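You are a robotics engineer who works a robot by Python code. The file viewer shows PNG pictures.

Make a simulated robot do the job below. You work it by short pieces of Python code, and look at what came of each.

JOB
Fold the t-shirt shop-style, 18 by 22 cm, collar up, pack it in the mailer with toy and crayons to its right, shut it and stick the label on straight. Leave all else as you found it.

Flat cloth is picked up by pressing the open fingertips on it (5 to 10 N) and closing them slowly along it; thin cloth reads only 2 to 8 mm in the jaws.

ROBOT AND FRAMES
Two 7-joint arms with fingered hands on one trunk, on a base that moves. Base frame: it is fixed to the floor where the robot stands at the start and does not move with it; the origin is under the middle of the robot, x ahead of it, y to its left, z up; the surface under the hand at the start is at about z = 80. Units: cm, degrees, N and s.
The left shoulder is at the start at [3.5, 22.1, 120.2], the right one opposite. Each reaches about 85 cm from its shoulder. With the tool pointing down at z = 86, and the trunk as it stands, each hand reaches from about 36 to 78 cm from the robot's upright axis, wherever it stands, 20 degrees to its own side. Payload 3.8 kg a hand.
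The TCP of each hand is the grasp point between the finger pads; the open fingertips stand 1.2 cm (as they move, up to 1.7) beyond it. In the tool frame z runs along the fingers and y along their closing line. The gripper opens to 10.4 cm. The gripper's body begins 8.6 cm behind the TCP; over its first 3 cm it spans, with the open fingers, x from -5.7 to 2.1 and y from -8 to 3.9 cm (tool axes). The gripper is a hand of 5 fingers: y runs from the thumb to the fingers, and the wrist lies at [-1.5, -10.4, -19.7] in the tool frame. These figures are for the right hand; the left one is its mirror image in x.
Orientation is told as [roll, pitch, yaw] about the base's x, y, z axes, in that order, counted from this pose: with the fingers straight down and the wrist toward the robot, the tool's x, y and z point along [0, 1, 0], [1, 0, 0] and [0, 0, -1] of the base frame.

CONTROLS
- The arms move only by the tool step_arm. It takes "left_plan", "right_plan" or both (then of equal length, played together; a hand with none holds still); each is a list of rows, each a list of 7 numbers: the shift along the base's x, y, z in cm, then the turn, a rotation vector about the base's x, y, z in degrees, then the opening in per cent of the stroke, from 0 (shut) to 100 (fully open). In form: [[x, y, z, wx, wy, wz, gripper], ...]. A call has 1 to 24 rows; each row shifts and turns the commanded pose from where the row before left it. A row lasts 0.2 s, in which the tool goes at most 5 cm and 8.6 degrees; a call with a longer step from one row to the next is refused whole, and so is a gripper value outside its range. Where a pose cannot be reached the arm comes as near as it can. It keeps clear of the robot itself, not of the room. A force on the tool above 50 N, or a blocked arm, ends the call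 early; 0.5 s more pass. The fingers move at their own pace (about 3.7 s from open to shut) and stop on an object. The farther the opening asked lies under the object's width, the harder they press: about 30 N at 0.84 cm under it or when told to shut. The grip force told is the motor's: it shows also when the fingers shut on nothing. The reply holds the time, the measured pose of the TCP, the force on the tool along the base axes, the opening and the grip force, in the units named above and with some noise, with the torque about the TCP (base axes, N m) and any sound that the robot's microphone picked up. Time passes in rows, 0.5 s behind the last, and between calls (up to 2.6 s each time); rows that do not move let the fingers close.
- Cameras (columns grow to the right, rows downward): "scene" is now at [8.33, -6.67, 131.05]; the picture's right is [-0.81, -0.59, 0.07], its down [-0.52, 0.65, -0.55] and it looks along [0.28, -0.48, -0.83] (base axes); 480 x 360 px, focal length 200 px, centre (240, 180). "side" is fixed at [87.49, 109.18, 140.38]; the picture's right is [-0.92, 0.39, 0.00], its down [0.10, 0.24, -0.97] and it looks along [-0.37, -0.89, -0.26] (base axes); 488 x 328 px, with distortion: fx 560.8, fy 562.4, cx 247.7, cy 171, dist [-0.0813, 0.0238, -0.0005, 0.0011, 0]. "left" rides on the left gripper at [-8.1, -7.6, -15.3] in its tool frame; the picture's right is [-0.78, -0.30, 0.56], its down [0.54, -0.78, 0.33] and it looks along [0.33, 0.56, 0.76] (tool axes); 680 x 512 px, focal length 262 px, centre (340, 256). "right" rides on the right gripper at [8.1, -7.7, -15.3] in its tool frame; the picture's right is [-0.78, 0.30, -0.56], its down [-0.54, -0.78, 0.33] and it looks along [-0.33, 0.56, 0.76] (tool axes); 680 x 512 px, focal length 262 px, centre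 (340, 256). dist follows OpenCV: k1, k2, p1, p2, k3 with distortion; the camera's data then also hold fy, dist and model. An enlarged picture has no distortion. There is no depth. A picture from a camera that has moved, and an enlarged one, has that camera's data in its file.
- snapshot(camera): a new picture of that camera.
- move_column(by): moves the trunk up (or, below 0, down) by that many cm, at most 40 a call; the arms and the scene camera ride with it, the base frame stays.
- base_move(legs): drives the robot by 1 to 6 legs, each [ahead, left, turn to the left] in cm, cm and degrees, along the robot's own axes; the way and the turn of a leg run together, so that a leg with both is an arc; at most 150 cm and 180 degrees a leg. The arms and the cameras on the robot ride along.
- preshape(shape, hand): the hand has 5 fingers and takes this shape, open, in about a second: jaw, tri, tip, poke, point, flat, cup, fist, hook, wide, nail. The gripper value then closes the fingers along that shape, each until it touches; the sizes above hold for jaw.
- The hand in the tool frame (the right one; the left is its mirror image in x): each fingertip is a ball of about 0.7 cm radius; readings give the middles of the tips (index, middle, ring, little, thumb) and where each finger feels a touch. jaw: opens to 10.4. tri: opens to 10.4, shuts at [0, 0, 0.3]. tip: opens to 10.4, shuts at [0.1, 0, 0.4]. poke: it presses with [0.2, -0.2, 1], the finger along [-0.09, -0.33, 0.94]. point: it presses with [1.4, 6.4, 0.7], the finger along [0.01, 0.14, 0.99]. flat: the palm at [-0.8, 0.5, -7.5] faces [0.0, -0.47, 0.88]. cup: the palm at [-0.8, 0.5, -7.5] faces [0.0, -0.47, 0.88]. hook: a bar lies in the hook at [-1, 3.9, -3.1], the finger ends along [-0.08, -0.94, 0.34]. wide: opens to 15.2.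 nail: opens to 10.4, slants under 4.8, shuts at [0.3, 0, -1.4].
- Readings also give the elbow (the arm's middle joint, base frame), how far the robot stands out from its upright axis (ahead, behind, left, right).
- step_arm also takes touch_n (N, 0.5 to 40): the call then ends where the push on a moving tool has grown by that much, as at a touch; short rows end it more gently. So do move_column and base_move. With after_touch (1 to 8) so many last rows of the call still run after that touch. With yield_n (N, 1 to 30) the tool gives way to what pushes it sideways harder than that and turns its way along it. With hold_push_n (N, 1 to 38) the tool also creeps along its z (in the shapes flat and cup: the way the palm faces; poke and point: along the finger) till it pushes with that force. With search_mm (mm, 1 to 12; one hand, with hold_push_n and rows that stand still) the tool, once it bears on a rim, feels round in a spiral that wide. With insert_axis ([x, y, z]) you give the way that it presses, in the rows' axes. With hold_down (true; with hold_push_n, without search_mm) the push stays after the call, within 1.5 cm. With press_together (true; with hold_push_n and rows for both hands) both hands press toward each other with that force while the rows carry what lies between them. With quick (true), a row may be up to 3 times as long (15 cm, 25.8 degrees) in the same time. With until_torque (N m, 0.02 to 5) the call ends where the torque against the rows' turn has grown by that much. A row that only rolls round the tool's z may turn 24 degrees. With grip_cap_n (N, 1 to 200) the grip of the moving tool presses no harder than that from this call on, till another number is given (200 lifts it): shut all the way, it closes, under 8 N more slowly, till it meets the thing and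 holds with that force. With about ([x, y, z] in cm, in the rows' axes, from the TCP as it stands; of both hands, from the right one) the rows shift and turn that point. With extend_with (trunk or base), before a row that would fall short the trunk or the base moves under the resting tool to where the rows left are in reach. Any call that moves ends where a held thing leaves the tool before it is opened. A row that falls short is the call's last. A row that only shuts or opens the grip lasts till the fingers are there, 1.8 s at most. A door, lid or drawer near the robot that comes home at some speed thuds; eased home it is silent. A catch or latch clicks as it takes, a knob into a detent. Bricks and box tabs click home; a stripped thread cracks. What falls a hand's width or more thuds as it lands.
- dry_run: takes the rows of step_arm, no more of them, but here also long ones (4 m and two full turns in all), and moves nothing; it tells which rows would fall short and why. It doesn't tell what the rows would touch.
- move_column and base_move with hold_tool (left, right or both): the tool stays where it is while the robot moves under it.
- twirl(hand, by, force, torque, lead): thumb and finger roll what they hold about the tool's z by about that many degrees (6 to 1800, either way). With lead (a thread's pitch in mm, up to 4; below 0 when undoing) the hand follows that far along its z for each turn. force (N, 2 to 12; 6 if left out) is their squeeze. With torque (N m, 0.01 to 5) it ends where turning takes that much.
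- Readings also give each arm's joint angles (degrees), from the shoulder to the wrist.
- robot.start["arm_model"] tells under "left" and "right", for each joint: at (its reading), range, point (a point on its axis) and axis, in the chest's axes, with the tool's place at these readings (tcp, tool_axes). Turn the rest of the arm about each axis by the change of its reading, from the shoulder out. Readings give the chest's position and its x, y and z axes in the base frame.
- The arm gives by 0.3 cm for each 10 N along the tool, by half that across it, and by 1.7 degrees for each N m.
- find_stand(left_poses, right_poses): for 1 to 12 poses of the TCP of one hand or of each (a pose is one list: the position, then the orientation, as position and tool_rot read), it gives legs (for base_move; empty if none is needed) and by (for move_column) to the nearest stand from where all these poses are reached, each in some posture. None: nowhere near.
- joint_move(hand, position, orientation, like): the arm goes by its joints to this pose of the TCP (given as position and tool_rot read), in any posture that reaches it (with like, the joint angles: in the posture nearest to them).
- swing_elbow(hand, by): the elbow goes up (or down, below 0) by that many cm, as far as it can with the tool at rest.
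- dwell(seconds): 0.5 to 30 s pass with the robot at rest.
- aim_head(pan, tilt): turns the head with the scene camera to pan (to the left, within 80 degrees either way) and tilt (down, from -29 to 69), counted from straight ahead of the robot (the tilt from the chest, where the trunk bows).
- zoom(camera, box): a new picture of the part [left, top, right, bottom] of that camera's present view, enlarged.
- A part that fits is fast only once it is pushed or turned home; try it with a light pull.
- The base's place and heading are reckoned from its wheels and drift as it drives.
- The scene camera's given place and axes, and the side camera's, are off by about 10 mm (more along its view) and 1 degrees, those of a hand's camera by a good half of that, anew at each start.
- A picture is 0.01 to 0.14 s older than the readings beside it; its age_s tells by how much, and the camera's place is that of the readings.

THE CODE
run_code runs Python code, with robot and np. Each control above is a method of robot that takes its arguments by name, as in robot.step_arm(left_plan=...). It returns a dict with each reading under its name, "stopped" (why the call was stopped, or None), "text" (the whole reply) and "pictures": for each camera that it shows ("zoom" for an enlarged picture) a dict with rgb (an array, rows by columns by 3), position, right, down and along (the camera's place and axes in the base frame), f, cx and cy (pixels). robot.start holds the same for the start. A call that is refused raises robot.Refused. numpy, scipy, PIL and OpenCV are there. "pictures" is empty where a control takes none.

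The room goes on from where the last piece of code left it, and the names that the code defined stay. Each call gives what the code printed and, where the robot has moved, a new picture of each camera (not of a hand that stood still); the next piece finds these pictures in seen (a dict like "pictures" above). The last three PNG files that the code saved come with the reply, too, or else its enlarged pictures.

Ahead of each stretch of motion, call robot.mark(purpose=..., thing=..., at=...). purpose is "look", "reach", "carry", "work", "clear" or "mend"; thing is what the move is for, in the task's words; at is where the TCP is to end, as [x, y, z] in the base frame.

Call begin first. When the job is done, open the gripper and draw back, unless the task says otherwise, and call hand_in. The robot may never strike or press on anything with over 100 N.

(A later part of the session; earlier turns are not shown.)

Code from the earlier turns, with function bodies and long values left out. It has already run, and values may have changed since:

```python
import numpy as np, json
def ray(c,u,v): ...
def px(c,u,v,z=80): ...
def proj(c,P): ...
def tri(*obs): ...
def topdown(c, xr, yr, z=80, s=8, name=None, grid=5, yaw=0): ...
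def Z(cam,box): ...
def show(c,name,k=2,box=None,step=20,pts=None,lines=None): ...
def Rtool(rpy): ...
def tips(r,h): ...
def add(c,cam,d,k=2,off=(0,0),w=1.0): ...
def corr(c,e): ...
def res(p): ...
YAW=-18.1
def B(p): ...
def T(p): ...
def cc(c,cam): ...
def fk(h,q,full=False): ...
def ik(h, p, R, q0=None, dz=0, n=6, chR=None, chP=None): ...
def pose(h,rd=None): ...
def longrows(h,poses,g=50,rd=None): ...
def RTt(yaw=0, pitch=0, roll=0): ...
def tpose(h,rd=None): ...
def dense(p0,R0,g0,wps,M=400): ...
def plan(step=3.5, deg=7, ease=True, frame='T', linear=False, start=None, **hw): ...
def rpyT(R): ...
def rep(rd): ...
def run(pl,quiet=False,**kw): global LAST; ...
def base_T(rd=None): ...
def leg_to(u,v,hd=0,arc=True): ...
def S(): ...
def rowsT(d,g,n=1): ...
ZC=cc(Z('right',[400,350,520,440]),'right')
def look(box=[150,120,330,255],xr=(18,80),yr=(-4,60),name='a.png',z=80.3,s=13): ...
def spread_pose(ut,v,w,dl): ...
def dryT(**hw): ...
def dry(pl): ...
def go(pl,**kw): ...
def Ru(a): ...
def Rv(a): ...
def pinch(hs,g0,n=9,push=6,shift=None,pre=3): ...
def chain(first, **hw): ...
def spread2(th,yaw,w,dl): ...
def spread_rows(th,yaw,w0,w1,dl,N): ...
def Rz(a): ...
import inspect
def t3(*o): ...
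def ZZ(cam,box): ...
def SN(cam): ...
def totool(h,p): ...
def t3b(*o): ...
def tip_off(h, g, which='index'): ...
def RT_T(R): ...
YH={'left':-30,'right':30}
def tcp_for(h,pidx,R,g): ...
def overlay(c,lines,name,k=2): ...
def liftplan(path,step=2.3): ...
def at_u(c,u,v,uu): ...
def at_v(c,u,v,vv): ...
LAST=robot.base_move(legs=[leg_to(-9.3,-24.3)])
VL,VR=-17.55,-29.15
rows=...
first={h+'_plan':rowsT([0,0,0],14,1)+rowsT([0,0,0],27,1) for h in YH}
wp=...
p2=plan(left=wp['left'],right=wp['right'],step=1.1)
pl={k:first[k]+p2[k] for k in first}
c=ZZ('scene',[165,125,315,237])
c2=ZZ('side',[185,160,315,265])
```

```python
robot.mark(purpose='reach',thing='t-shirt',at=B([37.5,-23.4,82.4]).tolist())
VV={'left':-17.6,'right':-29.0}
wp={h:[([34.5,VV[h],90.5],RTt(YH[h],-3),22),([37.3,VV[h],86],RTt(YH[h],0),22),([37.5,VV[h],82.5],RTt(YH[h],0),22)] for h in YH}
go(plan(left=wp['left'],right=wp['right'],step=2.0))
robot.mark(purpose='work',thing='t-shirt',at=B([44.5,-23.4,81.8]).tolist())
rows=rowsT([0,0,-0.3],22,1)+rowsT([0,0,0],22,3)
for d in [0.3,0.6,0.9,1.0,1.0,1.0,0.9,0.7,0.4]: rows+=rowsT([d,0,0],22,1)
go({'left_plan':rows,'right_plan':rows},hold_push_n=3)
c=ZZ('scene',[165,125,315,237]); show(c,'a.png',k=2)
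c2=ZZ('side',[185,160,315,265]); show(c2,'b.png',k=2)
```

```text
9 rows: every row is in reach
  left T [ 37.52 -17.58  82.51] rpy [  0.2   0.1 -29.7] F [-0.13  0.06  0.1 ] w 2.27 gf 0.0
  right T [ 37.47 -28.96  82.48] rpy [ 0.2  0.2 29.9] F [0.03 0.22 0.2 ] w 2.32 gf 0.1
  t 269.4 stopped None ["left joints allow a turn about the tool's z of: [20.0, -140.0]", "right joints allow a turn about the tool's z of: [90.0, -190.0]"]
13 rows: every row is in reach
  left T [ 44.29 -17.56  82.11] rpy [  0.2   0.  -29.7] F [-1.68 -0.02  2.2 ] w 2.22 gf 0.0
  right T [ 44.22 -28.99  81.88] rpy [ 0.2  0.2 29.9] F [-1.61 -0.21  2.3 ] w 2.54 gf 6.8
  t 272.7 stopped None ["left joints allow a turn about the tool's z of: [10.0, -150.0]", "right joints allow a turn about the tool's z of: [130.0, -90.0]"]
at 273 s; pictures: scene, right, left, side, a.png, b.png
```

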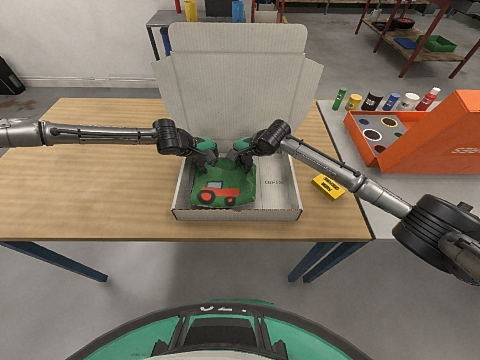

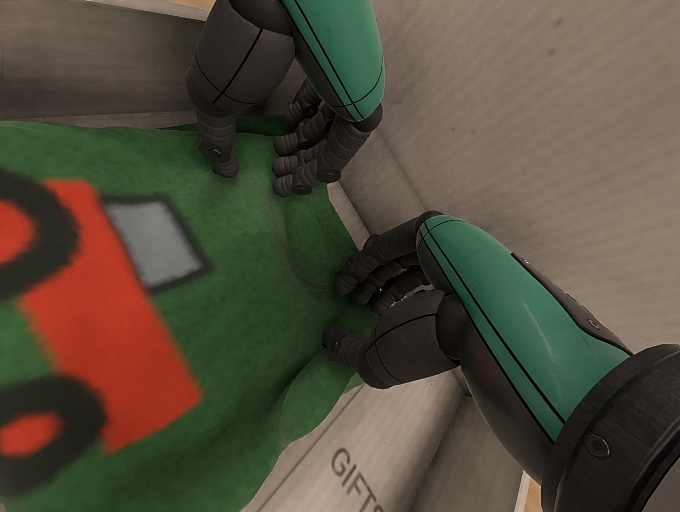

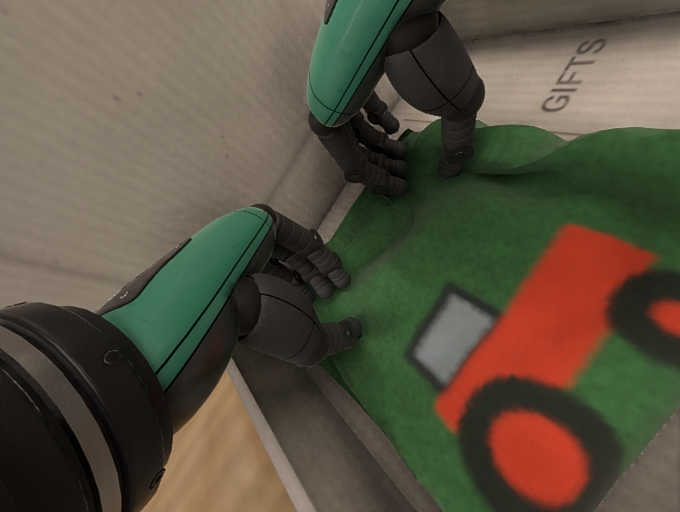

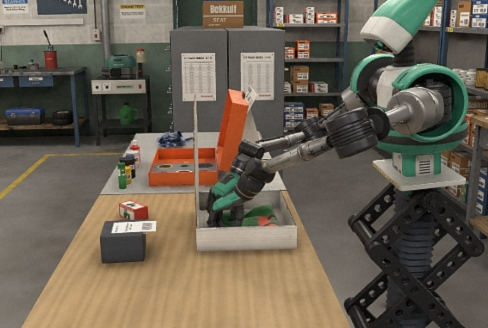

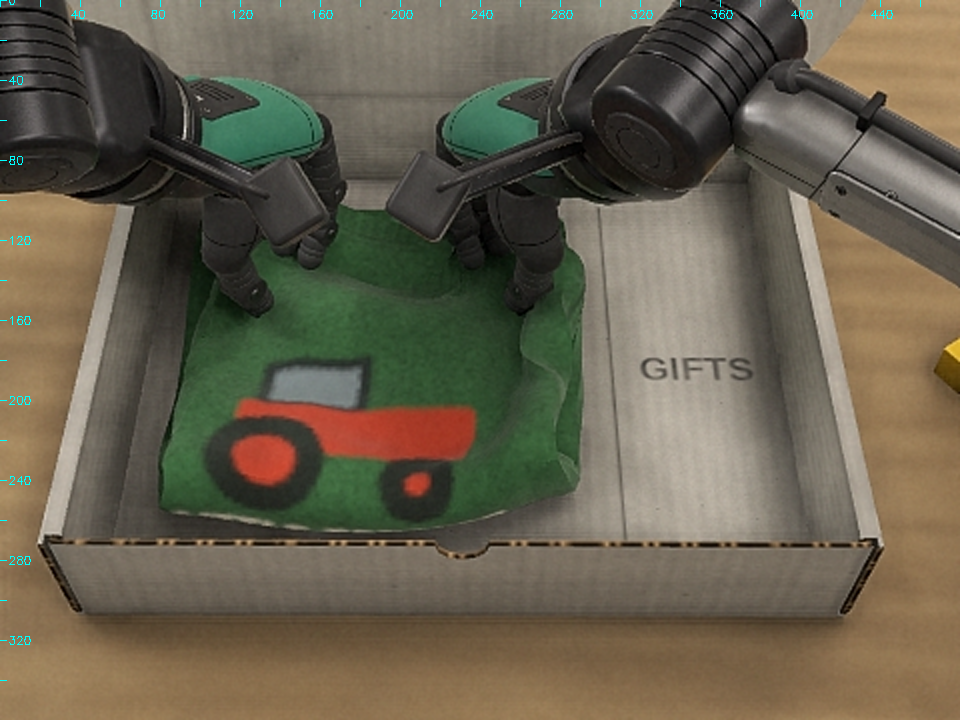

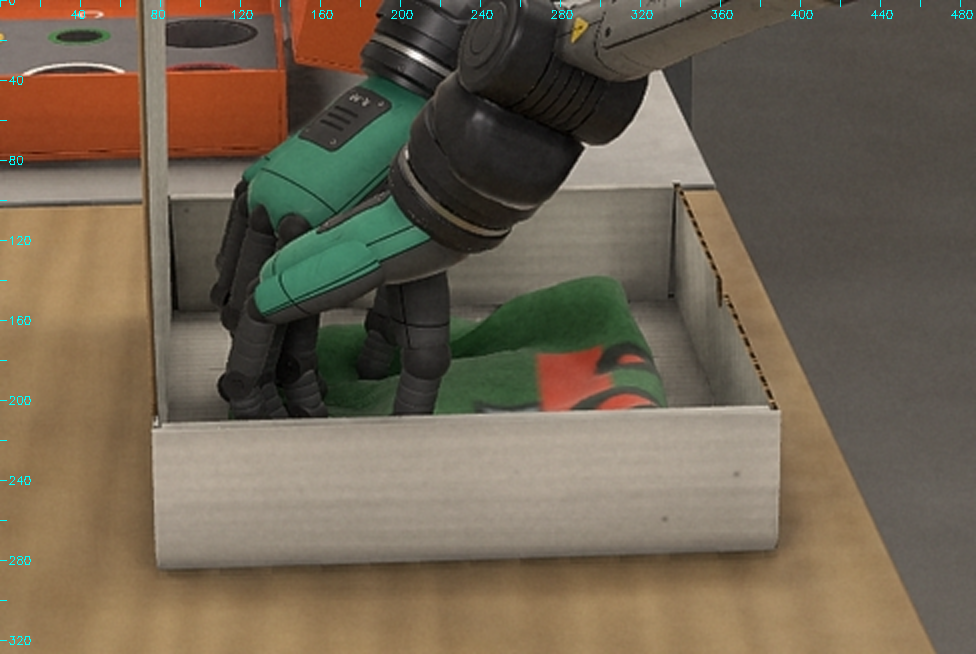

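```python
robot.mark(purpose='reach',thing='t-shirt',at=B([35,-23.4,88.5]).tolist())
wp={h:[([44.1,VV[h],85.5],RTt(YH[h],0),24),([40.5,VV[h],88.5],RTt(YH[h],0),30),([35,VV[h],88.5],RTt(YH[h],0),36)] for h in YH}
go(plan(left=wp['left'],right=wp['right'],step=2.2))
c=ZZ('scene',[165,125,315,237]); show(c,'a.png',k=2)
c2=ZZ('side',[185,160,315,265]); show(c2,'b.png',k=2)
```

```text
8 rows: every row is in reach
  left T [ 35.05 -17.59  88.36] rpy [ -0.2  -0.2 -30.1] F [-0.25  0.13 -0.3 ] w 3.48 gf 0.1
  right T [ 35.04 -29.    88.39] rpy [ 0.1 -0.1 29.8] F [-0.19 -0.06 -0.9 ] w 3.52 gf 0.0
  t 274.8 stopped None ["left joints allow a turn about the tool's z of: [30.0, -130.0]", "right joints allow a turn about the tool's z of: [60.0, -200.0]"]
at 275 s; pictures: scene, right, left, side, a.png, b.png
```

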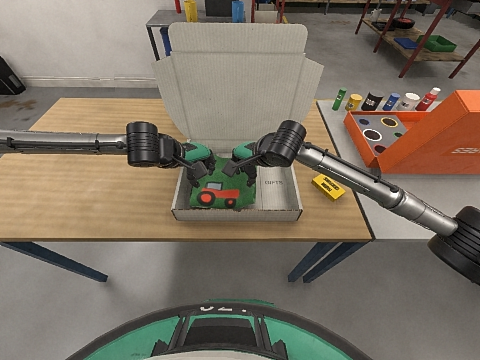

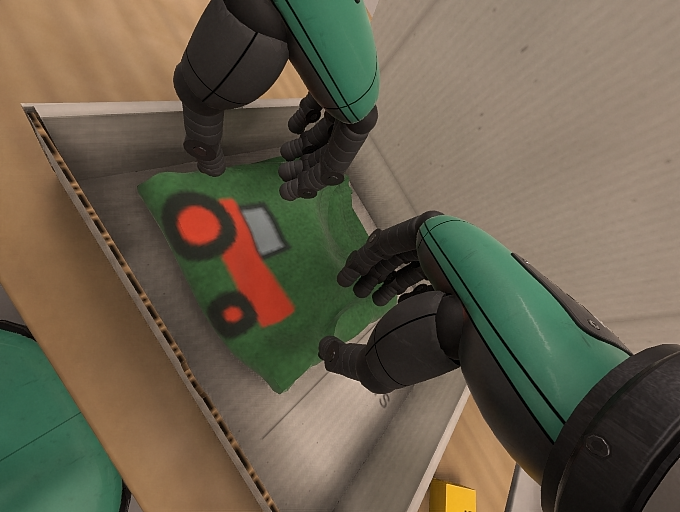

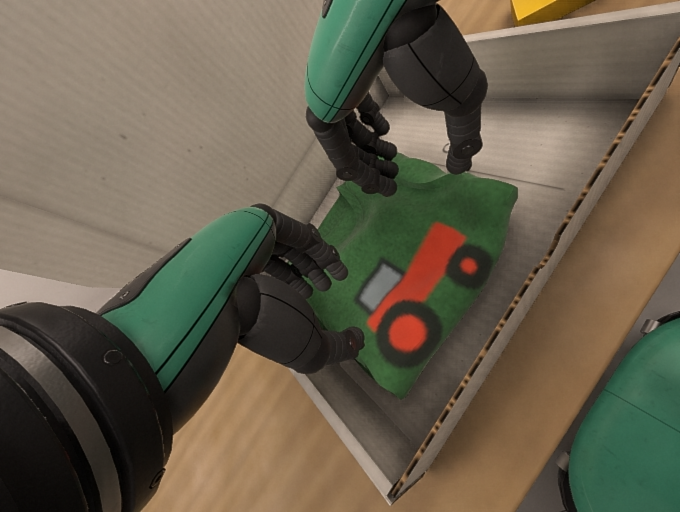

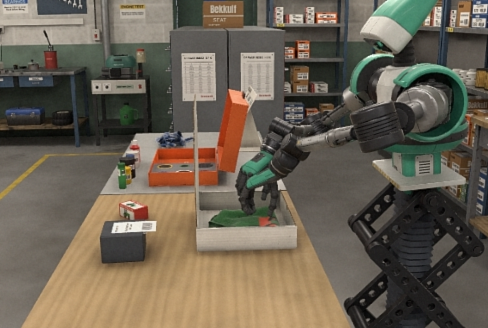

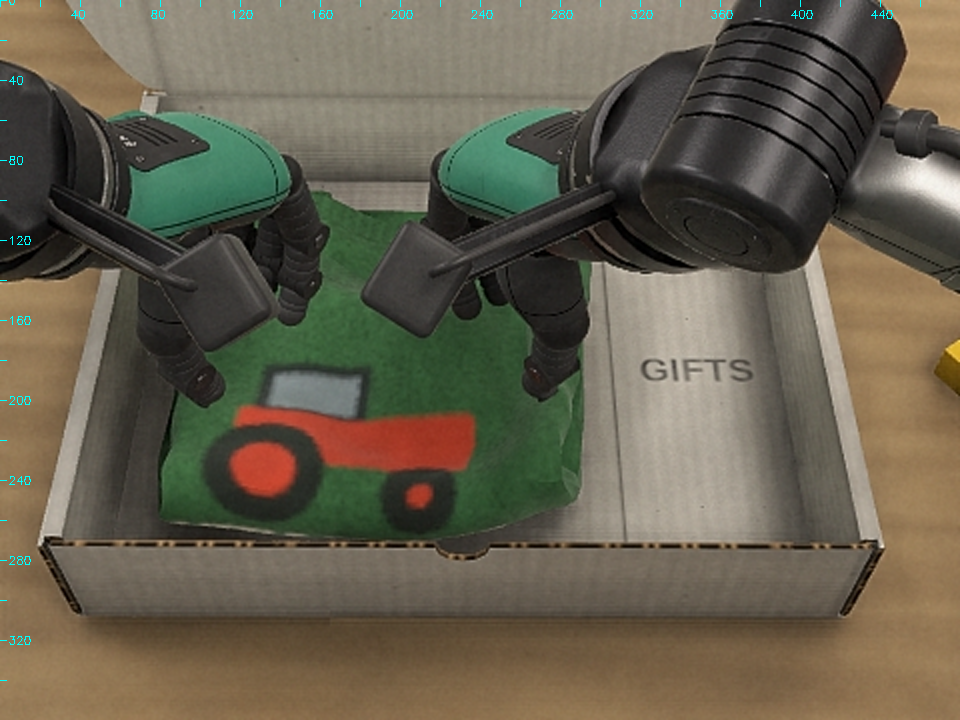

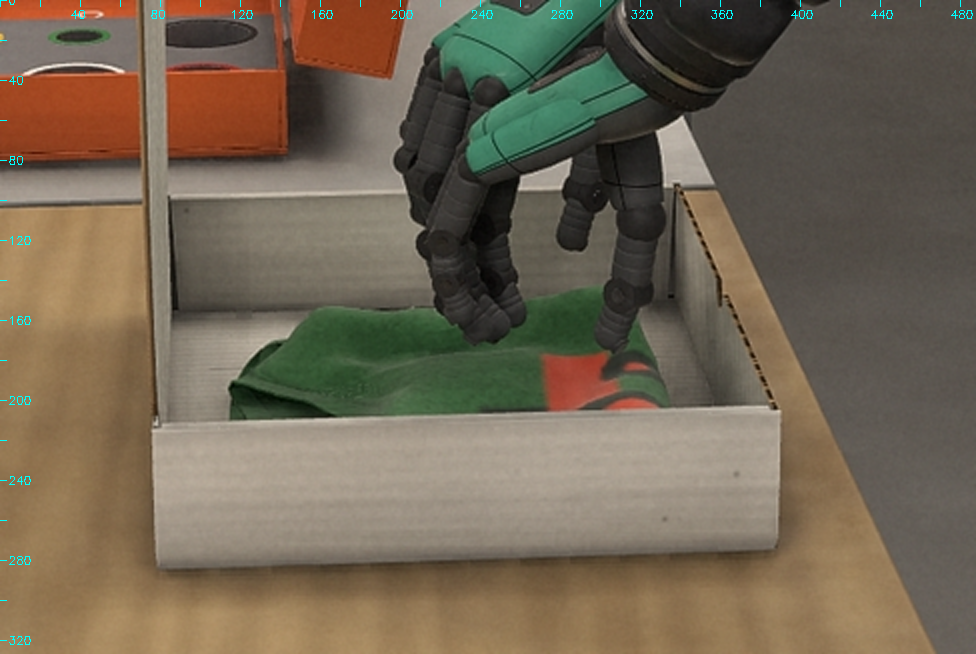

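```python
s=S(); L_,R_=s['left'],s['right']
print('FL',t3((L_,402,398),(R_,138,186),(c,81,259)))
print('FR',t3((L_,517,187),(R_,279,393),(c,287,247)))
print('hood lr',t3((L_,466,237),(R_,262,328),(c,235,235)))
print('hood ur',t3((L_,436,222),(R_,295,313),(c,236,208)))
print('cab ur',t3((L_,383,258),(R_,289,247),(c,183,184)))
print('far',np.round(T(px(c,200,106,80.6)),1),'collar R',at_v(c2,116,192,-28.5), 'ridge',at_v(c2,300,144,-31.5),at_v(c2,165,153,-31.5))
topdown(c,(24,56),(-46,-8),z=81.5,s=24,name='c.png',grid=2,yaw=YAW)
```

```text
FL (array([ 29.71, -13.8 ,  82.2 ]), array([0.15, 0.14, 0.18]))
FR (array([ 30.41, -32.05,  83.02]), array([0.29, 0.24, 0.11]))
hood lr (array([ 32.12, -27.43,  82.1 ]), array([0.17, 0.18, 0.08]))
hood ur (array([ 35.02, -27.72,  82.35]), array([0.18, 0.16, 0.15]))
cab ur (array([ 37.82, -22.55,  82.36]), array([0.12, 0.03, 0.12]))
far [ 49.6 -23.7  80.6] collar R [ 49.55 -28.5   81.25] ridge [ 31.54 -31.5   84.59] [ 44.72 -31.5   84.03]
at 275 s; pictures: c.png
```

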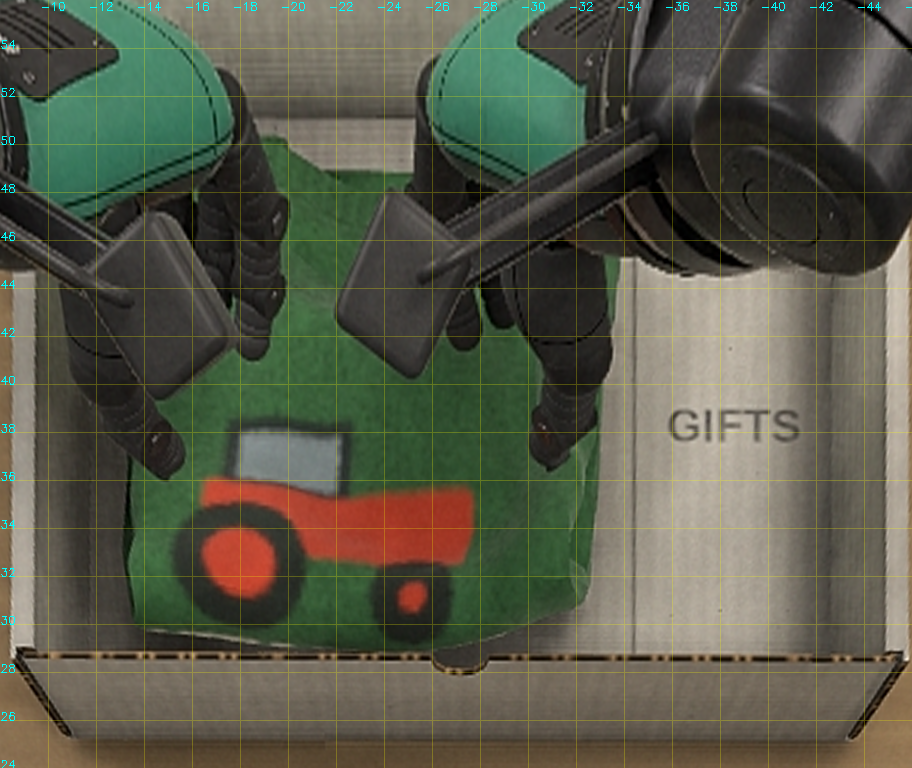

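```python
robot.mark(purpose='work',thing='t-shirt',at=B([33.8,-23.5,82]).tolist())
VP={'left':-17.3,'right':-29.6}
wp={h:[([34.0,VP[h],85.5],RTt(YH[h],-4),36),([33.8,VP[h],82.4],RTt(YH[h],-4),36)] for h in YH}
go(plan(left=wp['left'],right=wp['right'],step=1.5))
rows=rowsT([0,0,0],36,5)
go({'left_plan':rows,'right_plan':rows},hold_push_n=5)
cr=ZZ('scene',[300,160,360,205]); show(cr,'a.png',k=2)
c2=ZZ('side',[185,160,315,265]); show(c2,'b.png',k=2)
```

```text
6 rows: every row is in reach
  left T [ 33.74 -17.32  82.43] rpy [  0.   -3.7 -29.9] F [-0.22  0.03  0.9 ] w 3.5 gf 0.0
  right T [ 33.82 -29.57  82.45] rpy [-0.2 -3.8 30.3] F [ 0.25 -0.44  0.9 ] w 3.54 gf 0.0
  t 276.5 stopped None ["left joints allow a turn about the tool's z of: [30.0, -130.0]", "right joints allow a turn about the tool's z of: [100.0, -210.0]"]
5 rows: every row is in reach
  left T [ 33.76 -17.31  82.18] rpy [  0.1  -3.7 -29.9] F [-0.03  0.41  4.3 ] w 3.72 gf 0.0
  right T [ 33.82 -29.58  82.09] rpy [-0.2 -3.8 30.3] F [-0.67 -0.85  2.  ] w 3.27 gf 3.0
  t 278.2 stopped None ["left joints allow a turn about the tool's z of: [30.0, -130.0]", "right joints allow a turn about the tool's z of: [100.0, -210.0]"]
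at 280 s; pictures: scene, right, left, side, a.png, b.png
```

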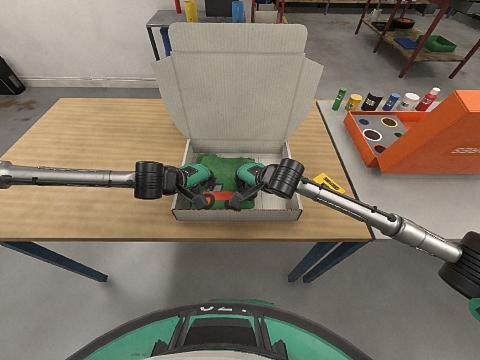

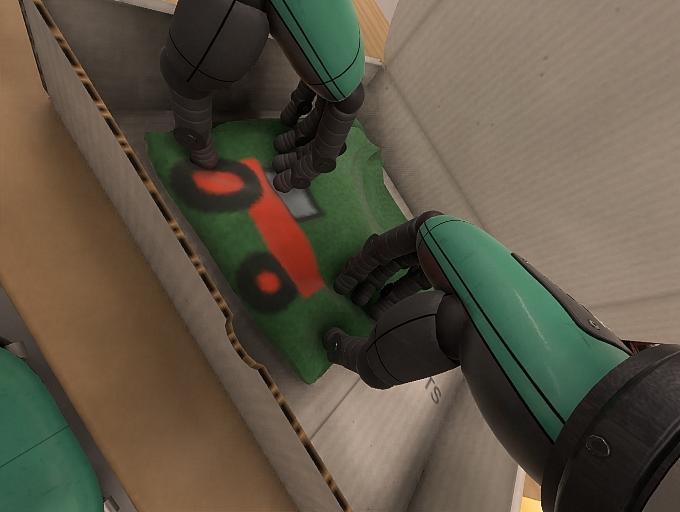

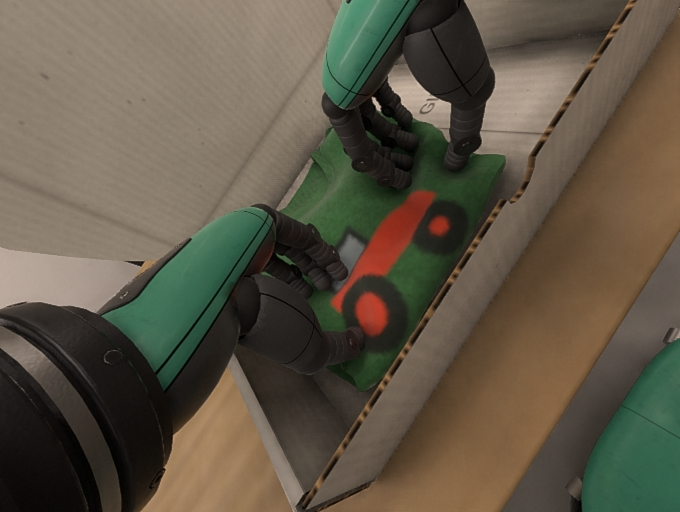

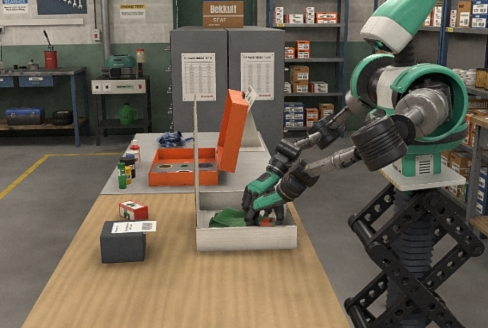

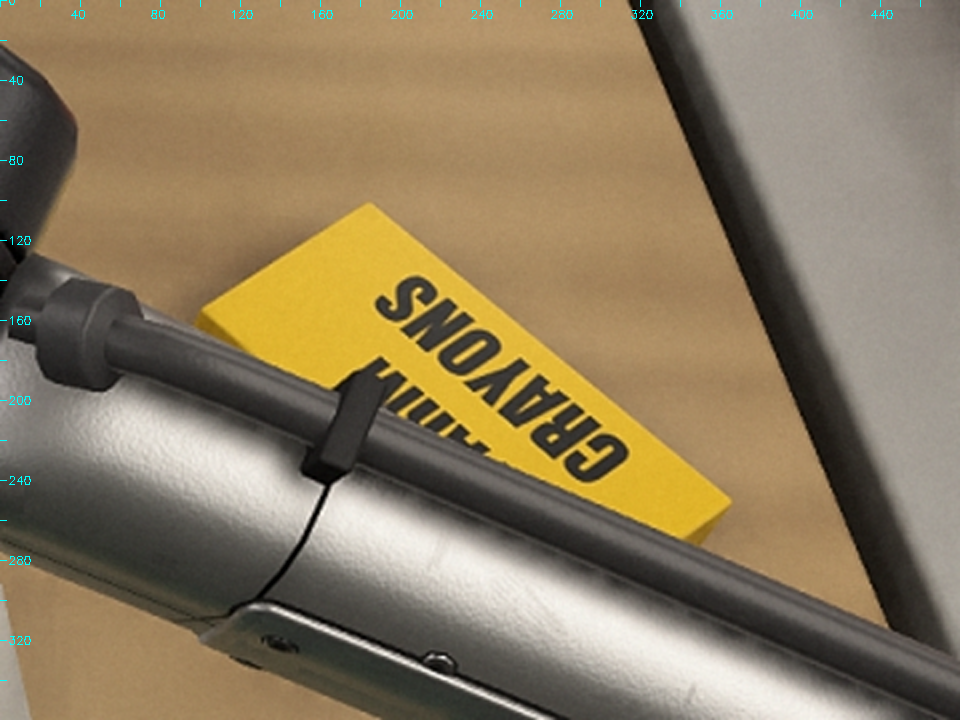

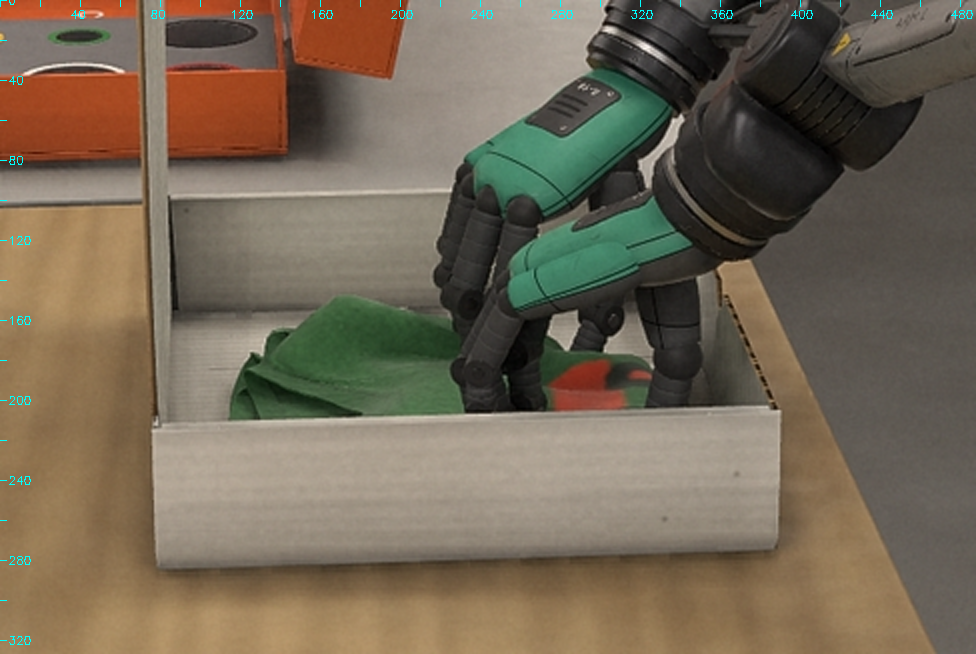

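```python
print(t3((ZC,328,202.5),(cr,185,101.5)),t3((ZC,377,382),(cr,366,251)),t3((ZC,278,227.5),(cr,100.5,154)))
for z in (81.5,82,82.5):
    print(z,[np.round(T(px(cr,u,v,z)),2)[:2].tolist() for u,v in [(185,101.5),(366,251),(100.5,154)]],[np.round(T(px(ZC,u,v,z)),2)[:2].tolist() for u,v in [(328,202.5),(377,382),(278,227.5),(326.5,414)]])
print(np.round(T(px(ZC,294,408,79.7)),2),np.round(T(px(ZC,299,200,79.7)),2))
ty=ZZ('side',[108,192,162,228]); show(ty,'a.png',k=2.5)
```

```text
(array([ 42.1 , -55.01,  82.04]), array([0.24, 0.24])) (array([ 34.77, -59.93,  82.12]), array([0.23, 0.23])) (array([ 39.37, -50.93,  82.08]), array([0.23, 0.23]))
81.5 [[42.25, -55.15], [34.92, -60.17], [39.54, -51.07]] [[42.59, -56.09], [35.18, -61.17], [39.83, -52.0], [32.43, -57.02]]
82 [[41.84, -54.87], [34.58, -59.84], [39.16, -50.84]] [[42.36, -55.37], [35.01, -60.41], [39.63, -51.32], [32.29, -56.29]]
82.5 [[41.43, -54.59], [34.25, -59.52], [38.78, -50.6]] [[42.13, -54.65], [34.85, -59.65], [39.43, -50.64], [32.15, -55.57]]
[ 32.39 -56.88  79.7 ] [ 42.61 -56.08  79.7 ]
at 281 s; pictures: a.png
```

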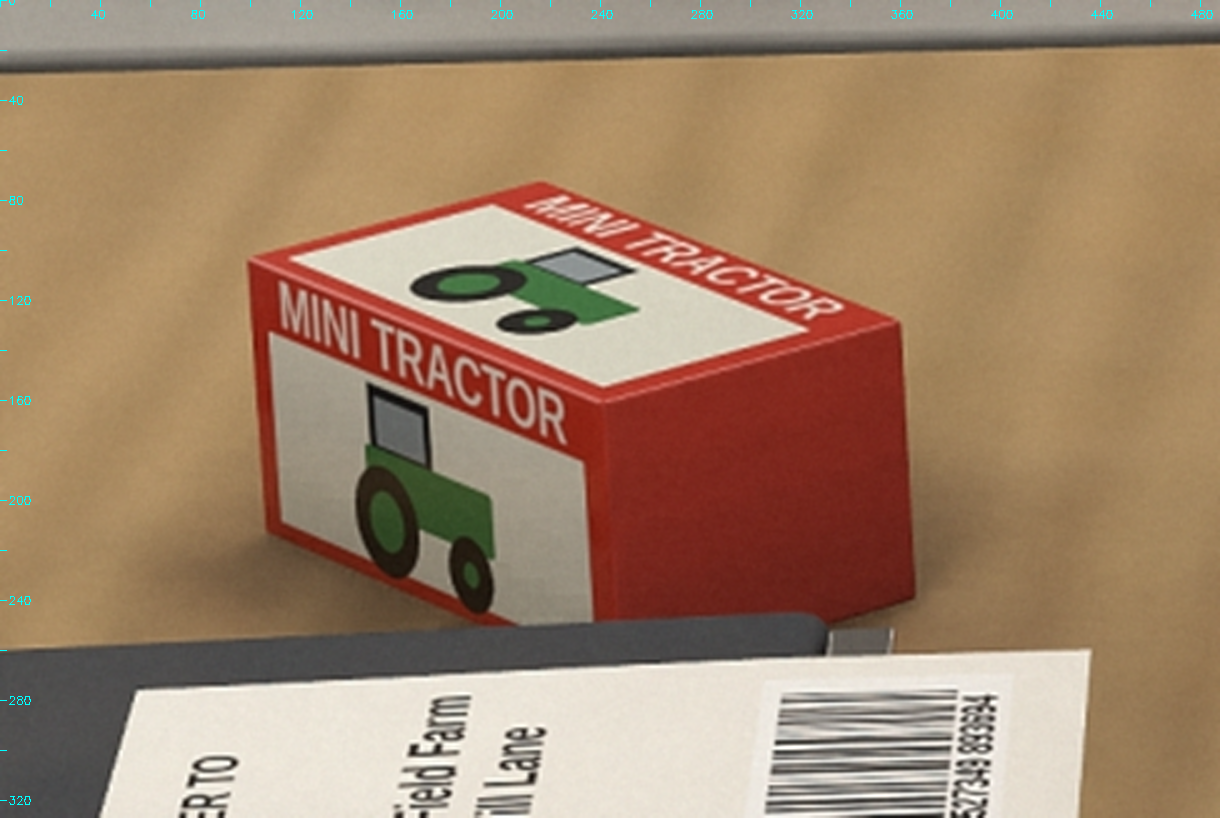

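```python
b1=T(px(ty,106.5,212.5,79.7)); b2=T(px(ty,366,239,79.7)); print(np.round(b1,2),np.round(b2,2))
print(at_v(ty,99,104.5,b1[1]),at_v(ty,360.5,128,b2[1]))
for z in (84.0,84.3,84.6):
    P=np.array([T(px(ty,u,v,z)) for u,v in [(99,104.5),(216,72.5),(360.5,128),(241.5,160.5)]])
    print(z,np.round(P[:,:2],2).tolist(),'centre',np.round(P.mean(0),2),'sides',np.round([np.linalg.norm(P[i]-P[(i+1)%4]) for i in range(4)],2),'ang',np.round([np.degrees(np.arctan2(*(P[i]-P[(i+1)%4])[1::-1])) for i in range(4)],1))
```

```text
[ 77.91 -40.41  79.7 ] [ 68.45 -36.93  79.7 ]
[ 77.92 -40.41  83.74] [ 68.44 -36.93  83.79]
84.0 [[77.79, -39.61], [74.15, -42.91], [68.37, -36.31], [72.06, -33.19]] centre [ 73.09 -38.01  84.  ] sides [4.91 8.77 4.83 8.6 ] ang [  42.2  -48.8 -139.8  131.7]
84.3 [[77.63, -38.71], [74.01, -41.99], [68.27, -35.42], [71.94, -32.32]] centre [ 72.96 -37.11  84.3 ] sides [4.89 8.73 4.81 8.56] ang [  42.2  -48.8 -139.8  131.7]
84.6 [[77.48, -37.8], [73.88, -41.07], [68.16, -34.54], [71.81, -31.45]] centre [ 72.83 -36.21  84.6 ] sides [4.86 8.68 4.78 8.51] ang [  42.2  -48.8 -139.8  131.7]
at 281 s; pictures: none, as the robot has not moved
```

```python
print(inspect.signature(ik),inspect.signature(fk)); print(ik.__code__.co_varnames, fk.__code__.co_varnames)
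am=robot.start['arm_model']['right']; 
import json
print(json.dumps(am,default=lambda o:np.array(o).tolist())[:2500])
from scipy.spatial.transform import Rotation as Rot
R00=np.array([[0,1,0],[1,0,0],[0,0,-1]]).T
def rpy_base(Rt):
    Rb=np.array([B(Rt[:,i]) for i in range(3)]).T
    return Rot.from_matrix(Rb@R00.T).as_euler('xyz',degrees=True).tolist()
print(rpy_base(tpose('right')[1]),LAST['right_tool_rot'])
for p in (0,-15,-30):
    r=robot.find_stand(right_poses=[B([73.2,-38.7,82.5]).tolist()+rpy_base(RTt(41.5,p))]); print(p,r['text'] if isinstance(r,dict) and 'text' in r else r)
```

```text
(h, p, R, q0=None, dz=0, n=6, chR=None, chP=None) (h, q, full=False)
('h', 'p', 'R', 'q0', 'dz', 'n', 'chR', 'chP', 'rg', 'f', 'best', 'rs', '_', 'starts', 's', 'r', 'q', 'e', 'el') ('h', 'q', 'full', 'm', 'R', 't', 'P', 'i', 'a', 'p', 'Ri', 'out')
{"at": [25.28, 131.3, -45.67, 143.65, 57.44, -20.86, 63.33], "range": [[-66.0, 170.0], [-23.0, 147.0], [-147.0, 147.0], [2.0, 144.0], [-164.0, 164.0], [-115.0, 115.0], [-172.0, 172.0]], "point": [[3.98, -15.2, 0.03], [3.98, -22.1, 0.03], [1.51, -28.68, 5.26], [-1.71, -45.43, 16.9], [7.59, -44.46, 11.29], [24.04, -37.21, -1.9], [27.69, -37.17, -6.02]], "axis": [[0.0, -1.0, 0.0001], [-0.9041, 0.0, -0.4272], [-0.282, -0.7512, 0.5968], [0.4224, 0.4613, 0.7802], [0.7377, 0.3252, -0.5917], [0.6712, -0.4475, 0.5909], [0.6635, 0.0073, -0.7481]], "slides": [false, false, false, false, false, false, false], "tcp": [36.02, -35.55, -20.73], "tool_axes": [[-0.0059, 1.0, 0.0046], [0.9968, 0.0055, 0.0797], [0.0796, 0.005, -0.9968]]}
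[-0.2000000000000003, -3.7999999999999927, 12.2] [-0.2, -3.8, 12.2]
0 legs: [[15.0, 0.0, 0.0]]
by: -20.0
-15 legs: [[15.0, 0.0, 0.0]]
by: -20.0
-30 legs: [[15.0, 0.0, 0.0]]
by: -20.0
at 281 s; pictures: scene, side
```

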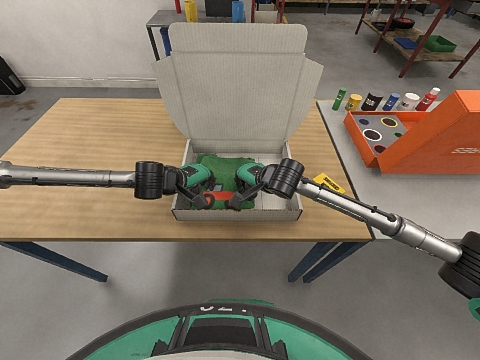

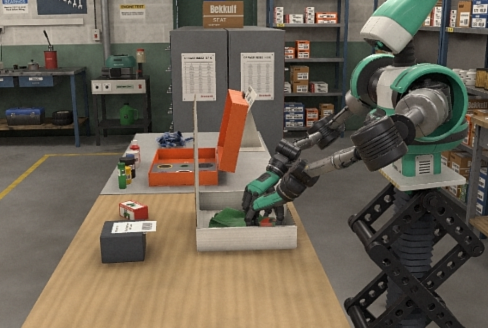

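```python
lidc=ZZ('scene',[140,10,340,160]); show(lidc,'a.png',k=2.5)
sd=ZZ('side',[300,100,488,328]); show(sd,'b.png',k=2.5)
sc=ZZ('scene',[130,200,430,360]); show(sc,'c.png',k=2.5)
```

```text
at 281 s; pictures: a.png, b.png, c.png
```

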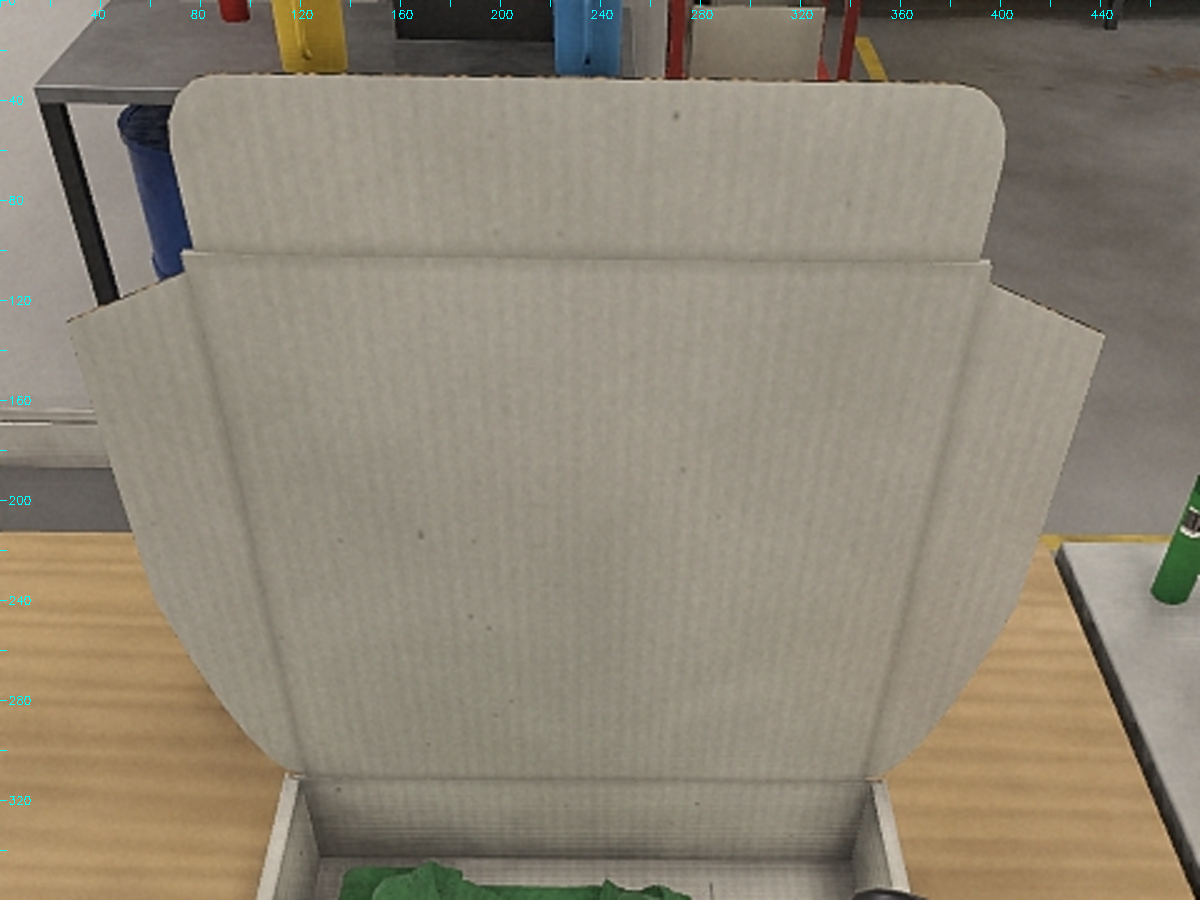

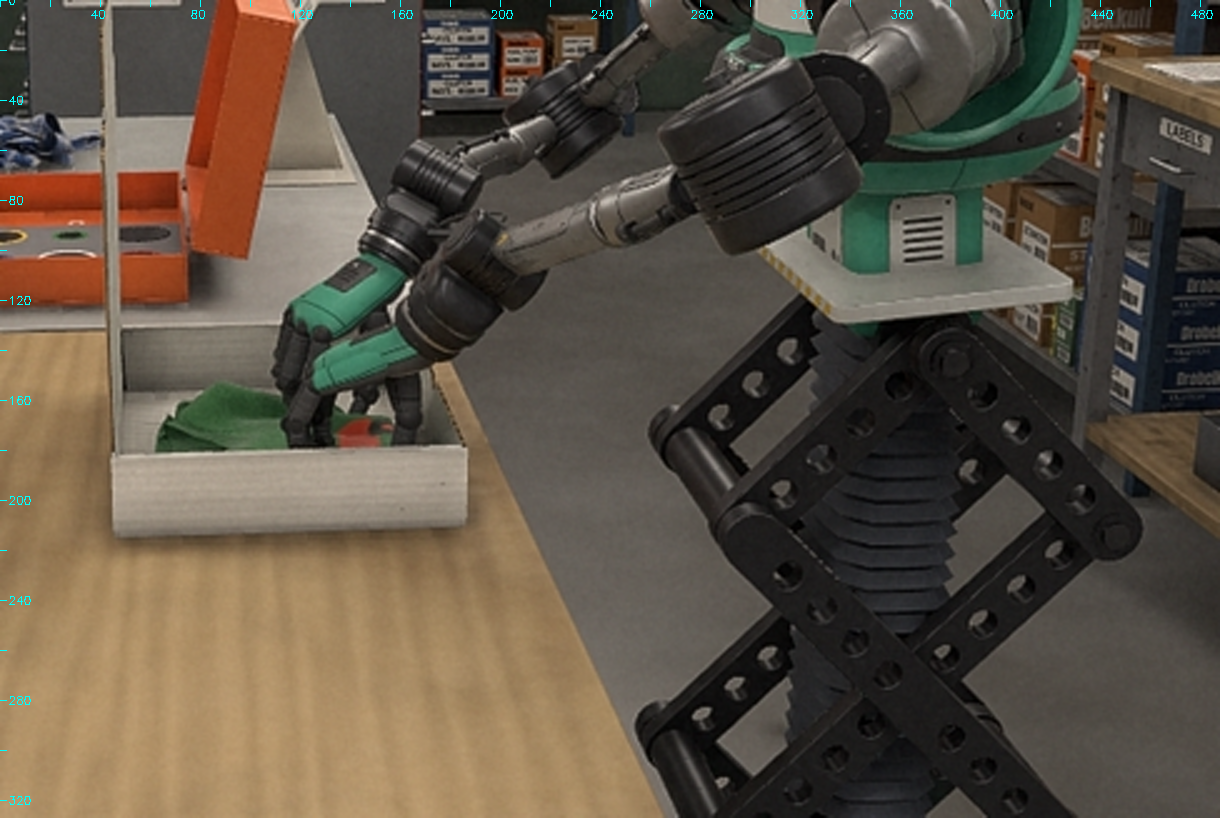

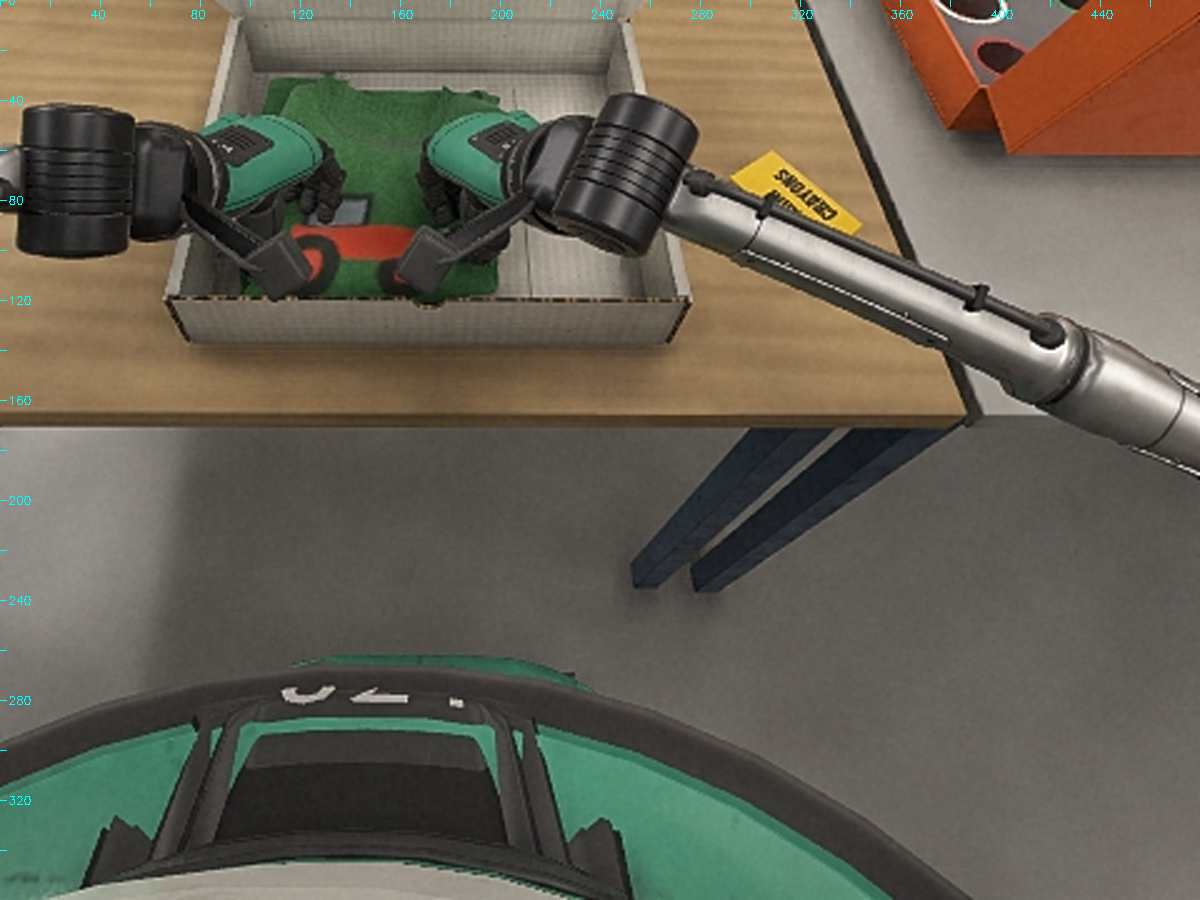

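```python
for n,(u,v) in dict(wingL_top=(27,128.5),wingR_top=(441,133.5),lidL=(73.5,100.5),lidR=(395.5,104.5),flapTL=(90,30),flapTR=(380,34.5),flapL=(77,99),flapR=(392,103),wingR_mid=(408,240),wingR_low=(372,292),creaseR_top=(391,116),creaseR_bot=(348,309),creaseL_top=(77,112),creaseL_bot=(121,308),hinge=(235,311),wingL_mid=(62,240),wingRroot=(396,113)).items(): print(n,at_u(lidc,u,v,52.7))
print('box',[np.round(T(px(sc,u,v,86.1)),2)[:2].tolist() for u,v in [(66,119),(276.5,120)]],[np.round(T(px(lidc,u,v,86.1)),2)[:2].tolist() for u,v in [(114.5,310),(354.5,312)]])
print('legs',[np.round(T(px(sc,u,v,0)),1)[:2].tolist() for u,v in [(254,235),(262,235),(278,237),(286,237)]])
for n,(u,v,vv) in dict(plateF=(333,128,-14),plateB=(428,117,-14),scF=(287,212,-15),scB=(456,212,-15),scF2=(259,172,-37)).items(): print(n,at_v(sd,u,v,vv))
print(base_T())
sl=ZZ('side',[160,80,260,200]); show(sl,'a.png',k=2)
```

```text
wingL_top [ 52.7   -6.39 110.02]
wingR_top [ 52.7  -48.21 109.92]
lidL [ 52.7  -11.72 112.59]
lidR [ 52.7  -42.86 112.53]
flapTL [ 52.7  -14.61 118.12]
flapTR [ 52.7  -39.99 118.05]
flapL [ 52.7  -12.09 112.72]
flapR [ 52.7  -42.48 112.66]
wingR_mid [ 52.7  -48.42  97.68]
wingR_low [ 52.7  -45.86  89.7 ]
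creaseR_top [ 52.7  -42.69 111.5 ]
creaseR_bot [ 52.7  -43.18  86.7 ]
creaseL_top [ 52.7  -11.79 111.58]
creaseL_bot [ 52.7  -11.47  86.68]
hinge [ 52.7  -27.35  86.24]
wingL_mid [52.7  -6.31 97.36]
wingRroot [ 52.7  -43.11 111.78]
box [[26.19, -10.27], [26.02, -44.09]] [[52.94, -10.41], [52.76, -44.23]]
legs [[24.6, -58.0], [24.6, -61.0], [23.9, -66.9], [23.9, -69.9]]
plateF [ -2.92 -14.    94.39]
plateB [-21.7  -14.    96.16]
scF [  4.89 -15.    76.68]
scB [-30.17 -15.    75.51]
scF2 [  5.17 -37.    77.05]
[ -9.59 -25.96  -1.  ]
at 281 s; pictures: a.png
```

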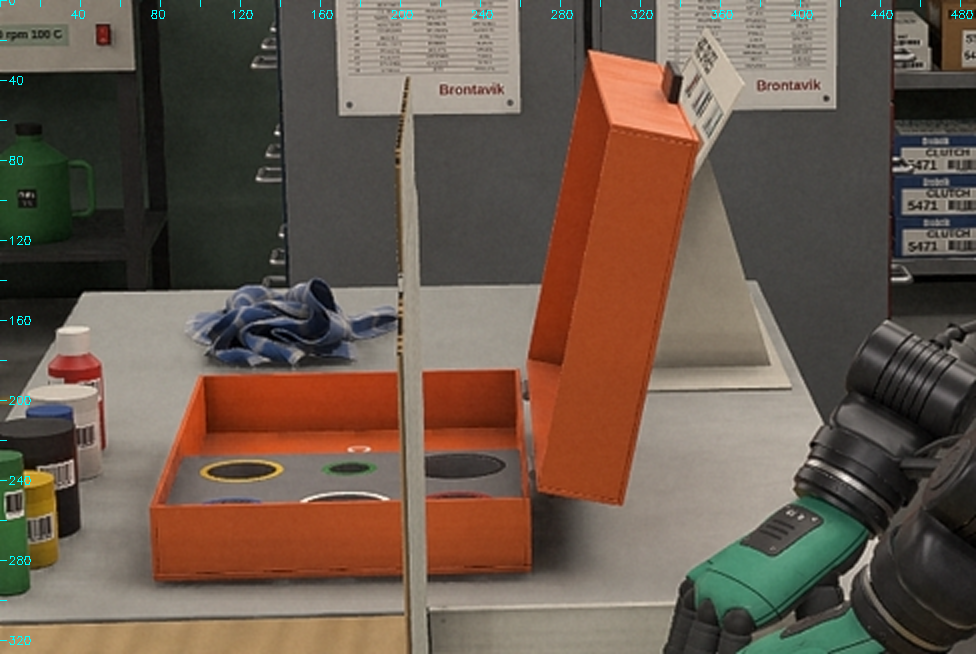

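```python
from scipy.optimize import least_squares
AM={h:{k:np.array(v,float) for k,v in robot.start['arm_model'][h].items() if k!='slides'} for h in YH}
def rodr(a,t):
    a=a/np.linalg.norm(a); K=np.array([[0,-a[2],a[1]],[a[2],0,-a[0]],[-a[1],a[0],0]]); return np.eye(3)+np.sin(t)*K+(1-np.cos(t))*K@K
def chest(bs):
    u0,v0,hd,dz=bs; Rh=rodr(np.array([0,0,1.]),np.radians(hd)); Rc=Rh@rodr(np.array([0,1.,0]),np.radians(4.93))
    return np.array([u0,v0,120.56+dz])+Rh@np.array([-0.5,0.1,0]),Rc
def FK(h,q,bs):
    m=AM[h]; R=np.eye(3); t=np.zeros(3); P=[];A=[]
    for i in range(7):
        p=m['point'][i]; a=m['axis'][i]
        P.append(R@p+t); A.append(R@a)
        Ri=rodr(a,np.radians(q[i]-m['at'][i])); t=R@(p-Ri@p)+t; R=R@Ri
    cp,cR=chest(bs)
    return cp+cR@(R@m['tcp']+t), cR@R@m['tool_axes'].T, np.array(P)@cR.T+cp, np.array(A)@cR.T
bs0=(*base_T(),0)
for h in YH:
    p,R,P,A=FK(h,LAST[h+'_joint angles'],bs0); print(np.round(p,2),tpose(h)[0],np.round(np.degrees(np.linalg.norm(Rot.from_matrix(R@tpose(h)[1].T).as_rotvec())),2),np.round(P[3],1),np.round(T(np.array(LAST[h+'_elbow'])),1), np.round(R.T@(P[5]-p),1), np.round(R.T@(P[6]-p),1))
    print(np.round(P,1).tolist())
m=AM['right']; print(np.linalg.norm(m['point'][3]-m['point'][1]),np.linalg.norm(m['point'][5]-m['point'][3]),np.linalg.norm(m['point'][6]-m['point'][5]))
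for n,(u,v) in dict(a=(380,51),b=(394,35),c=(402,61)).items(): print(n,np.round(T(px(sc,u,v,79.7)),1),np.round(T(px(sc,u,v,86)),1))
```

```text
[ 33.8  -17.32  82.27] [ 33.76 -17.31  82.18] 0.06 [ 13.7  17.6 115.2] [ 13.7  17.6 115.2] [  1.5 -10.4 -19.7] [  1.5  -7.1 -15.3]
[[-5.9, -10.7, 120.2], [-5.7, -3.8, 120.2], [-0.5, 3.1, 119.2], [13.7, 17.6, 115.2], [18.8, 9.5, 110.0], [24.4, -10.2, 101.3], [27.5, -12.0, 97.1]]
[ 33.87 -29.52  82.21] [ 33.82 -29.58  82.09] 0.09 [  7.4 -64.9 100.7] [  7.4 -64.9 100.7] [ -1.5 -10.5 -19.7] [ -1.5  -7.1 -15.3]
[[-6.4, -41.1, 120.2], [-6.5, -48.0, 120.2], [-2.9, -53.7, 114.6], [7.4, -64.9, 100.7], [14.2, -56.5, 99.5], [24.5, -36.7, 101.2], [27.6, -34.9, 97.0]]
29.347263926983036 32.925231965773605 5.504407325044179
a [ 46.4 -72.3  79.7] [ 40.9 -66.9  86. ]
b [ 51.2 -77.4  79.7] [ 45.1 -71.3  86. ]
c [ 43.6 -75.9  79.7] [ 38.5 -70.   86. ]
at 281 s; pictures: none, as the robot has not moved
```

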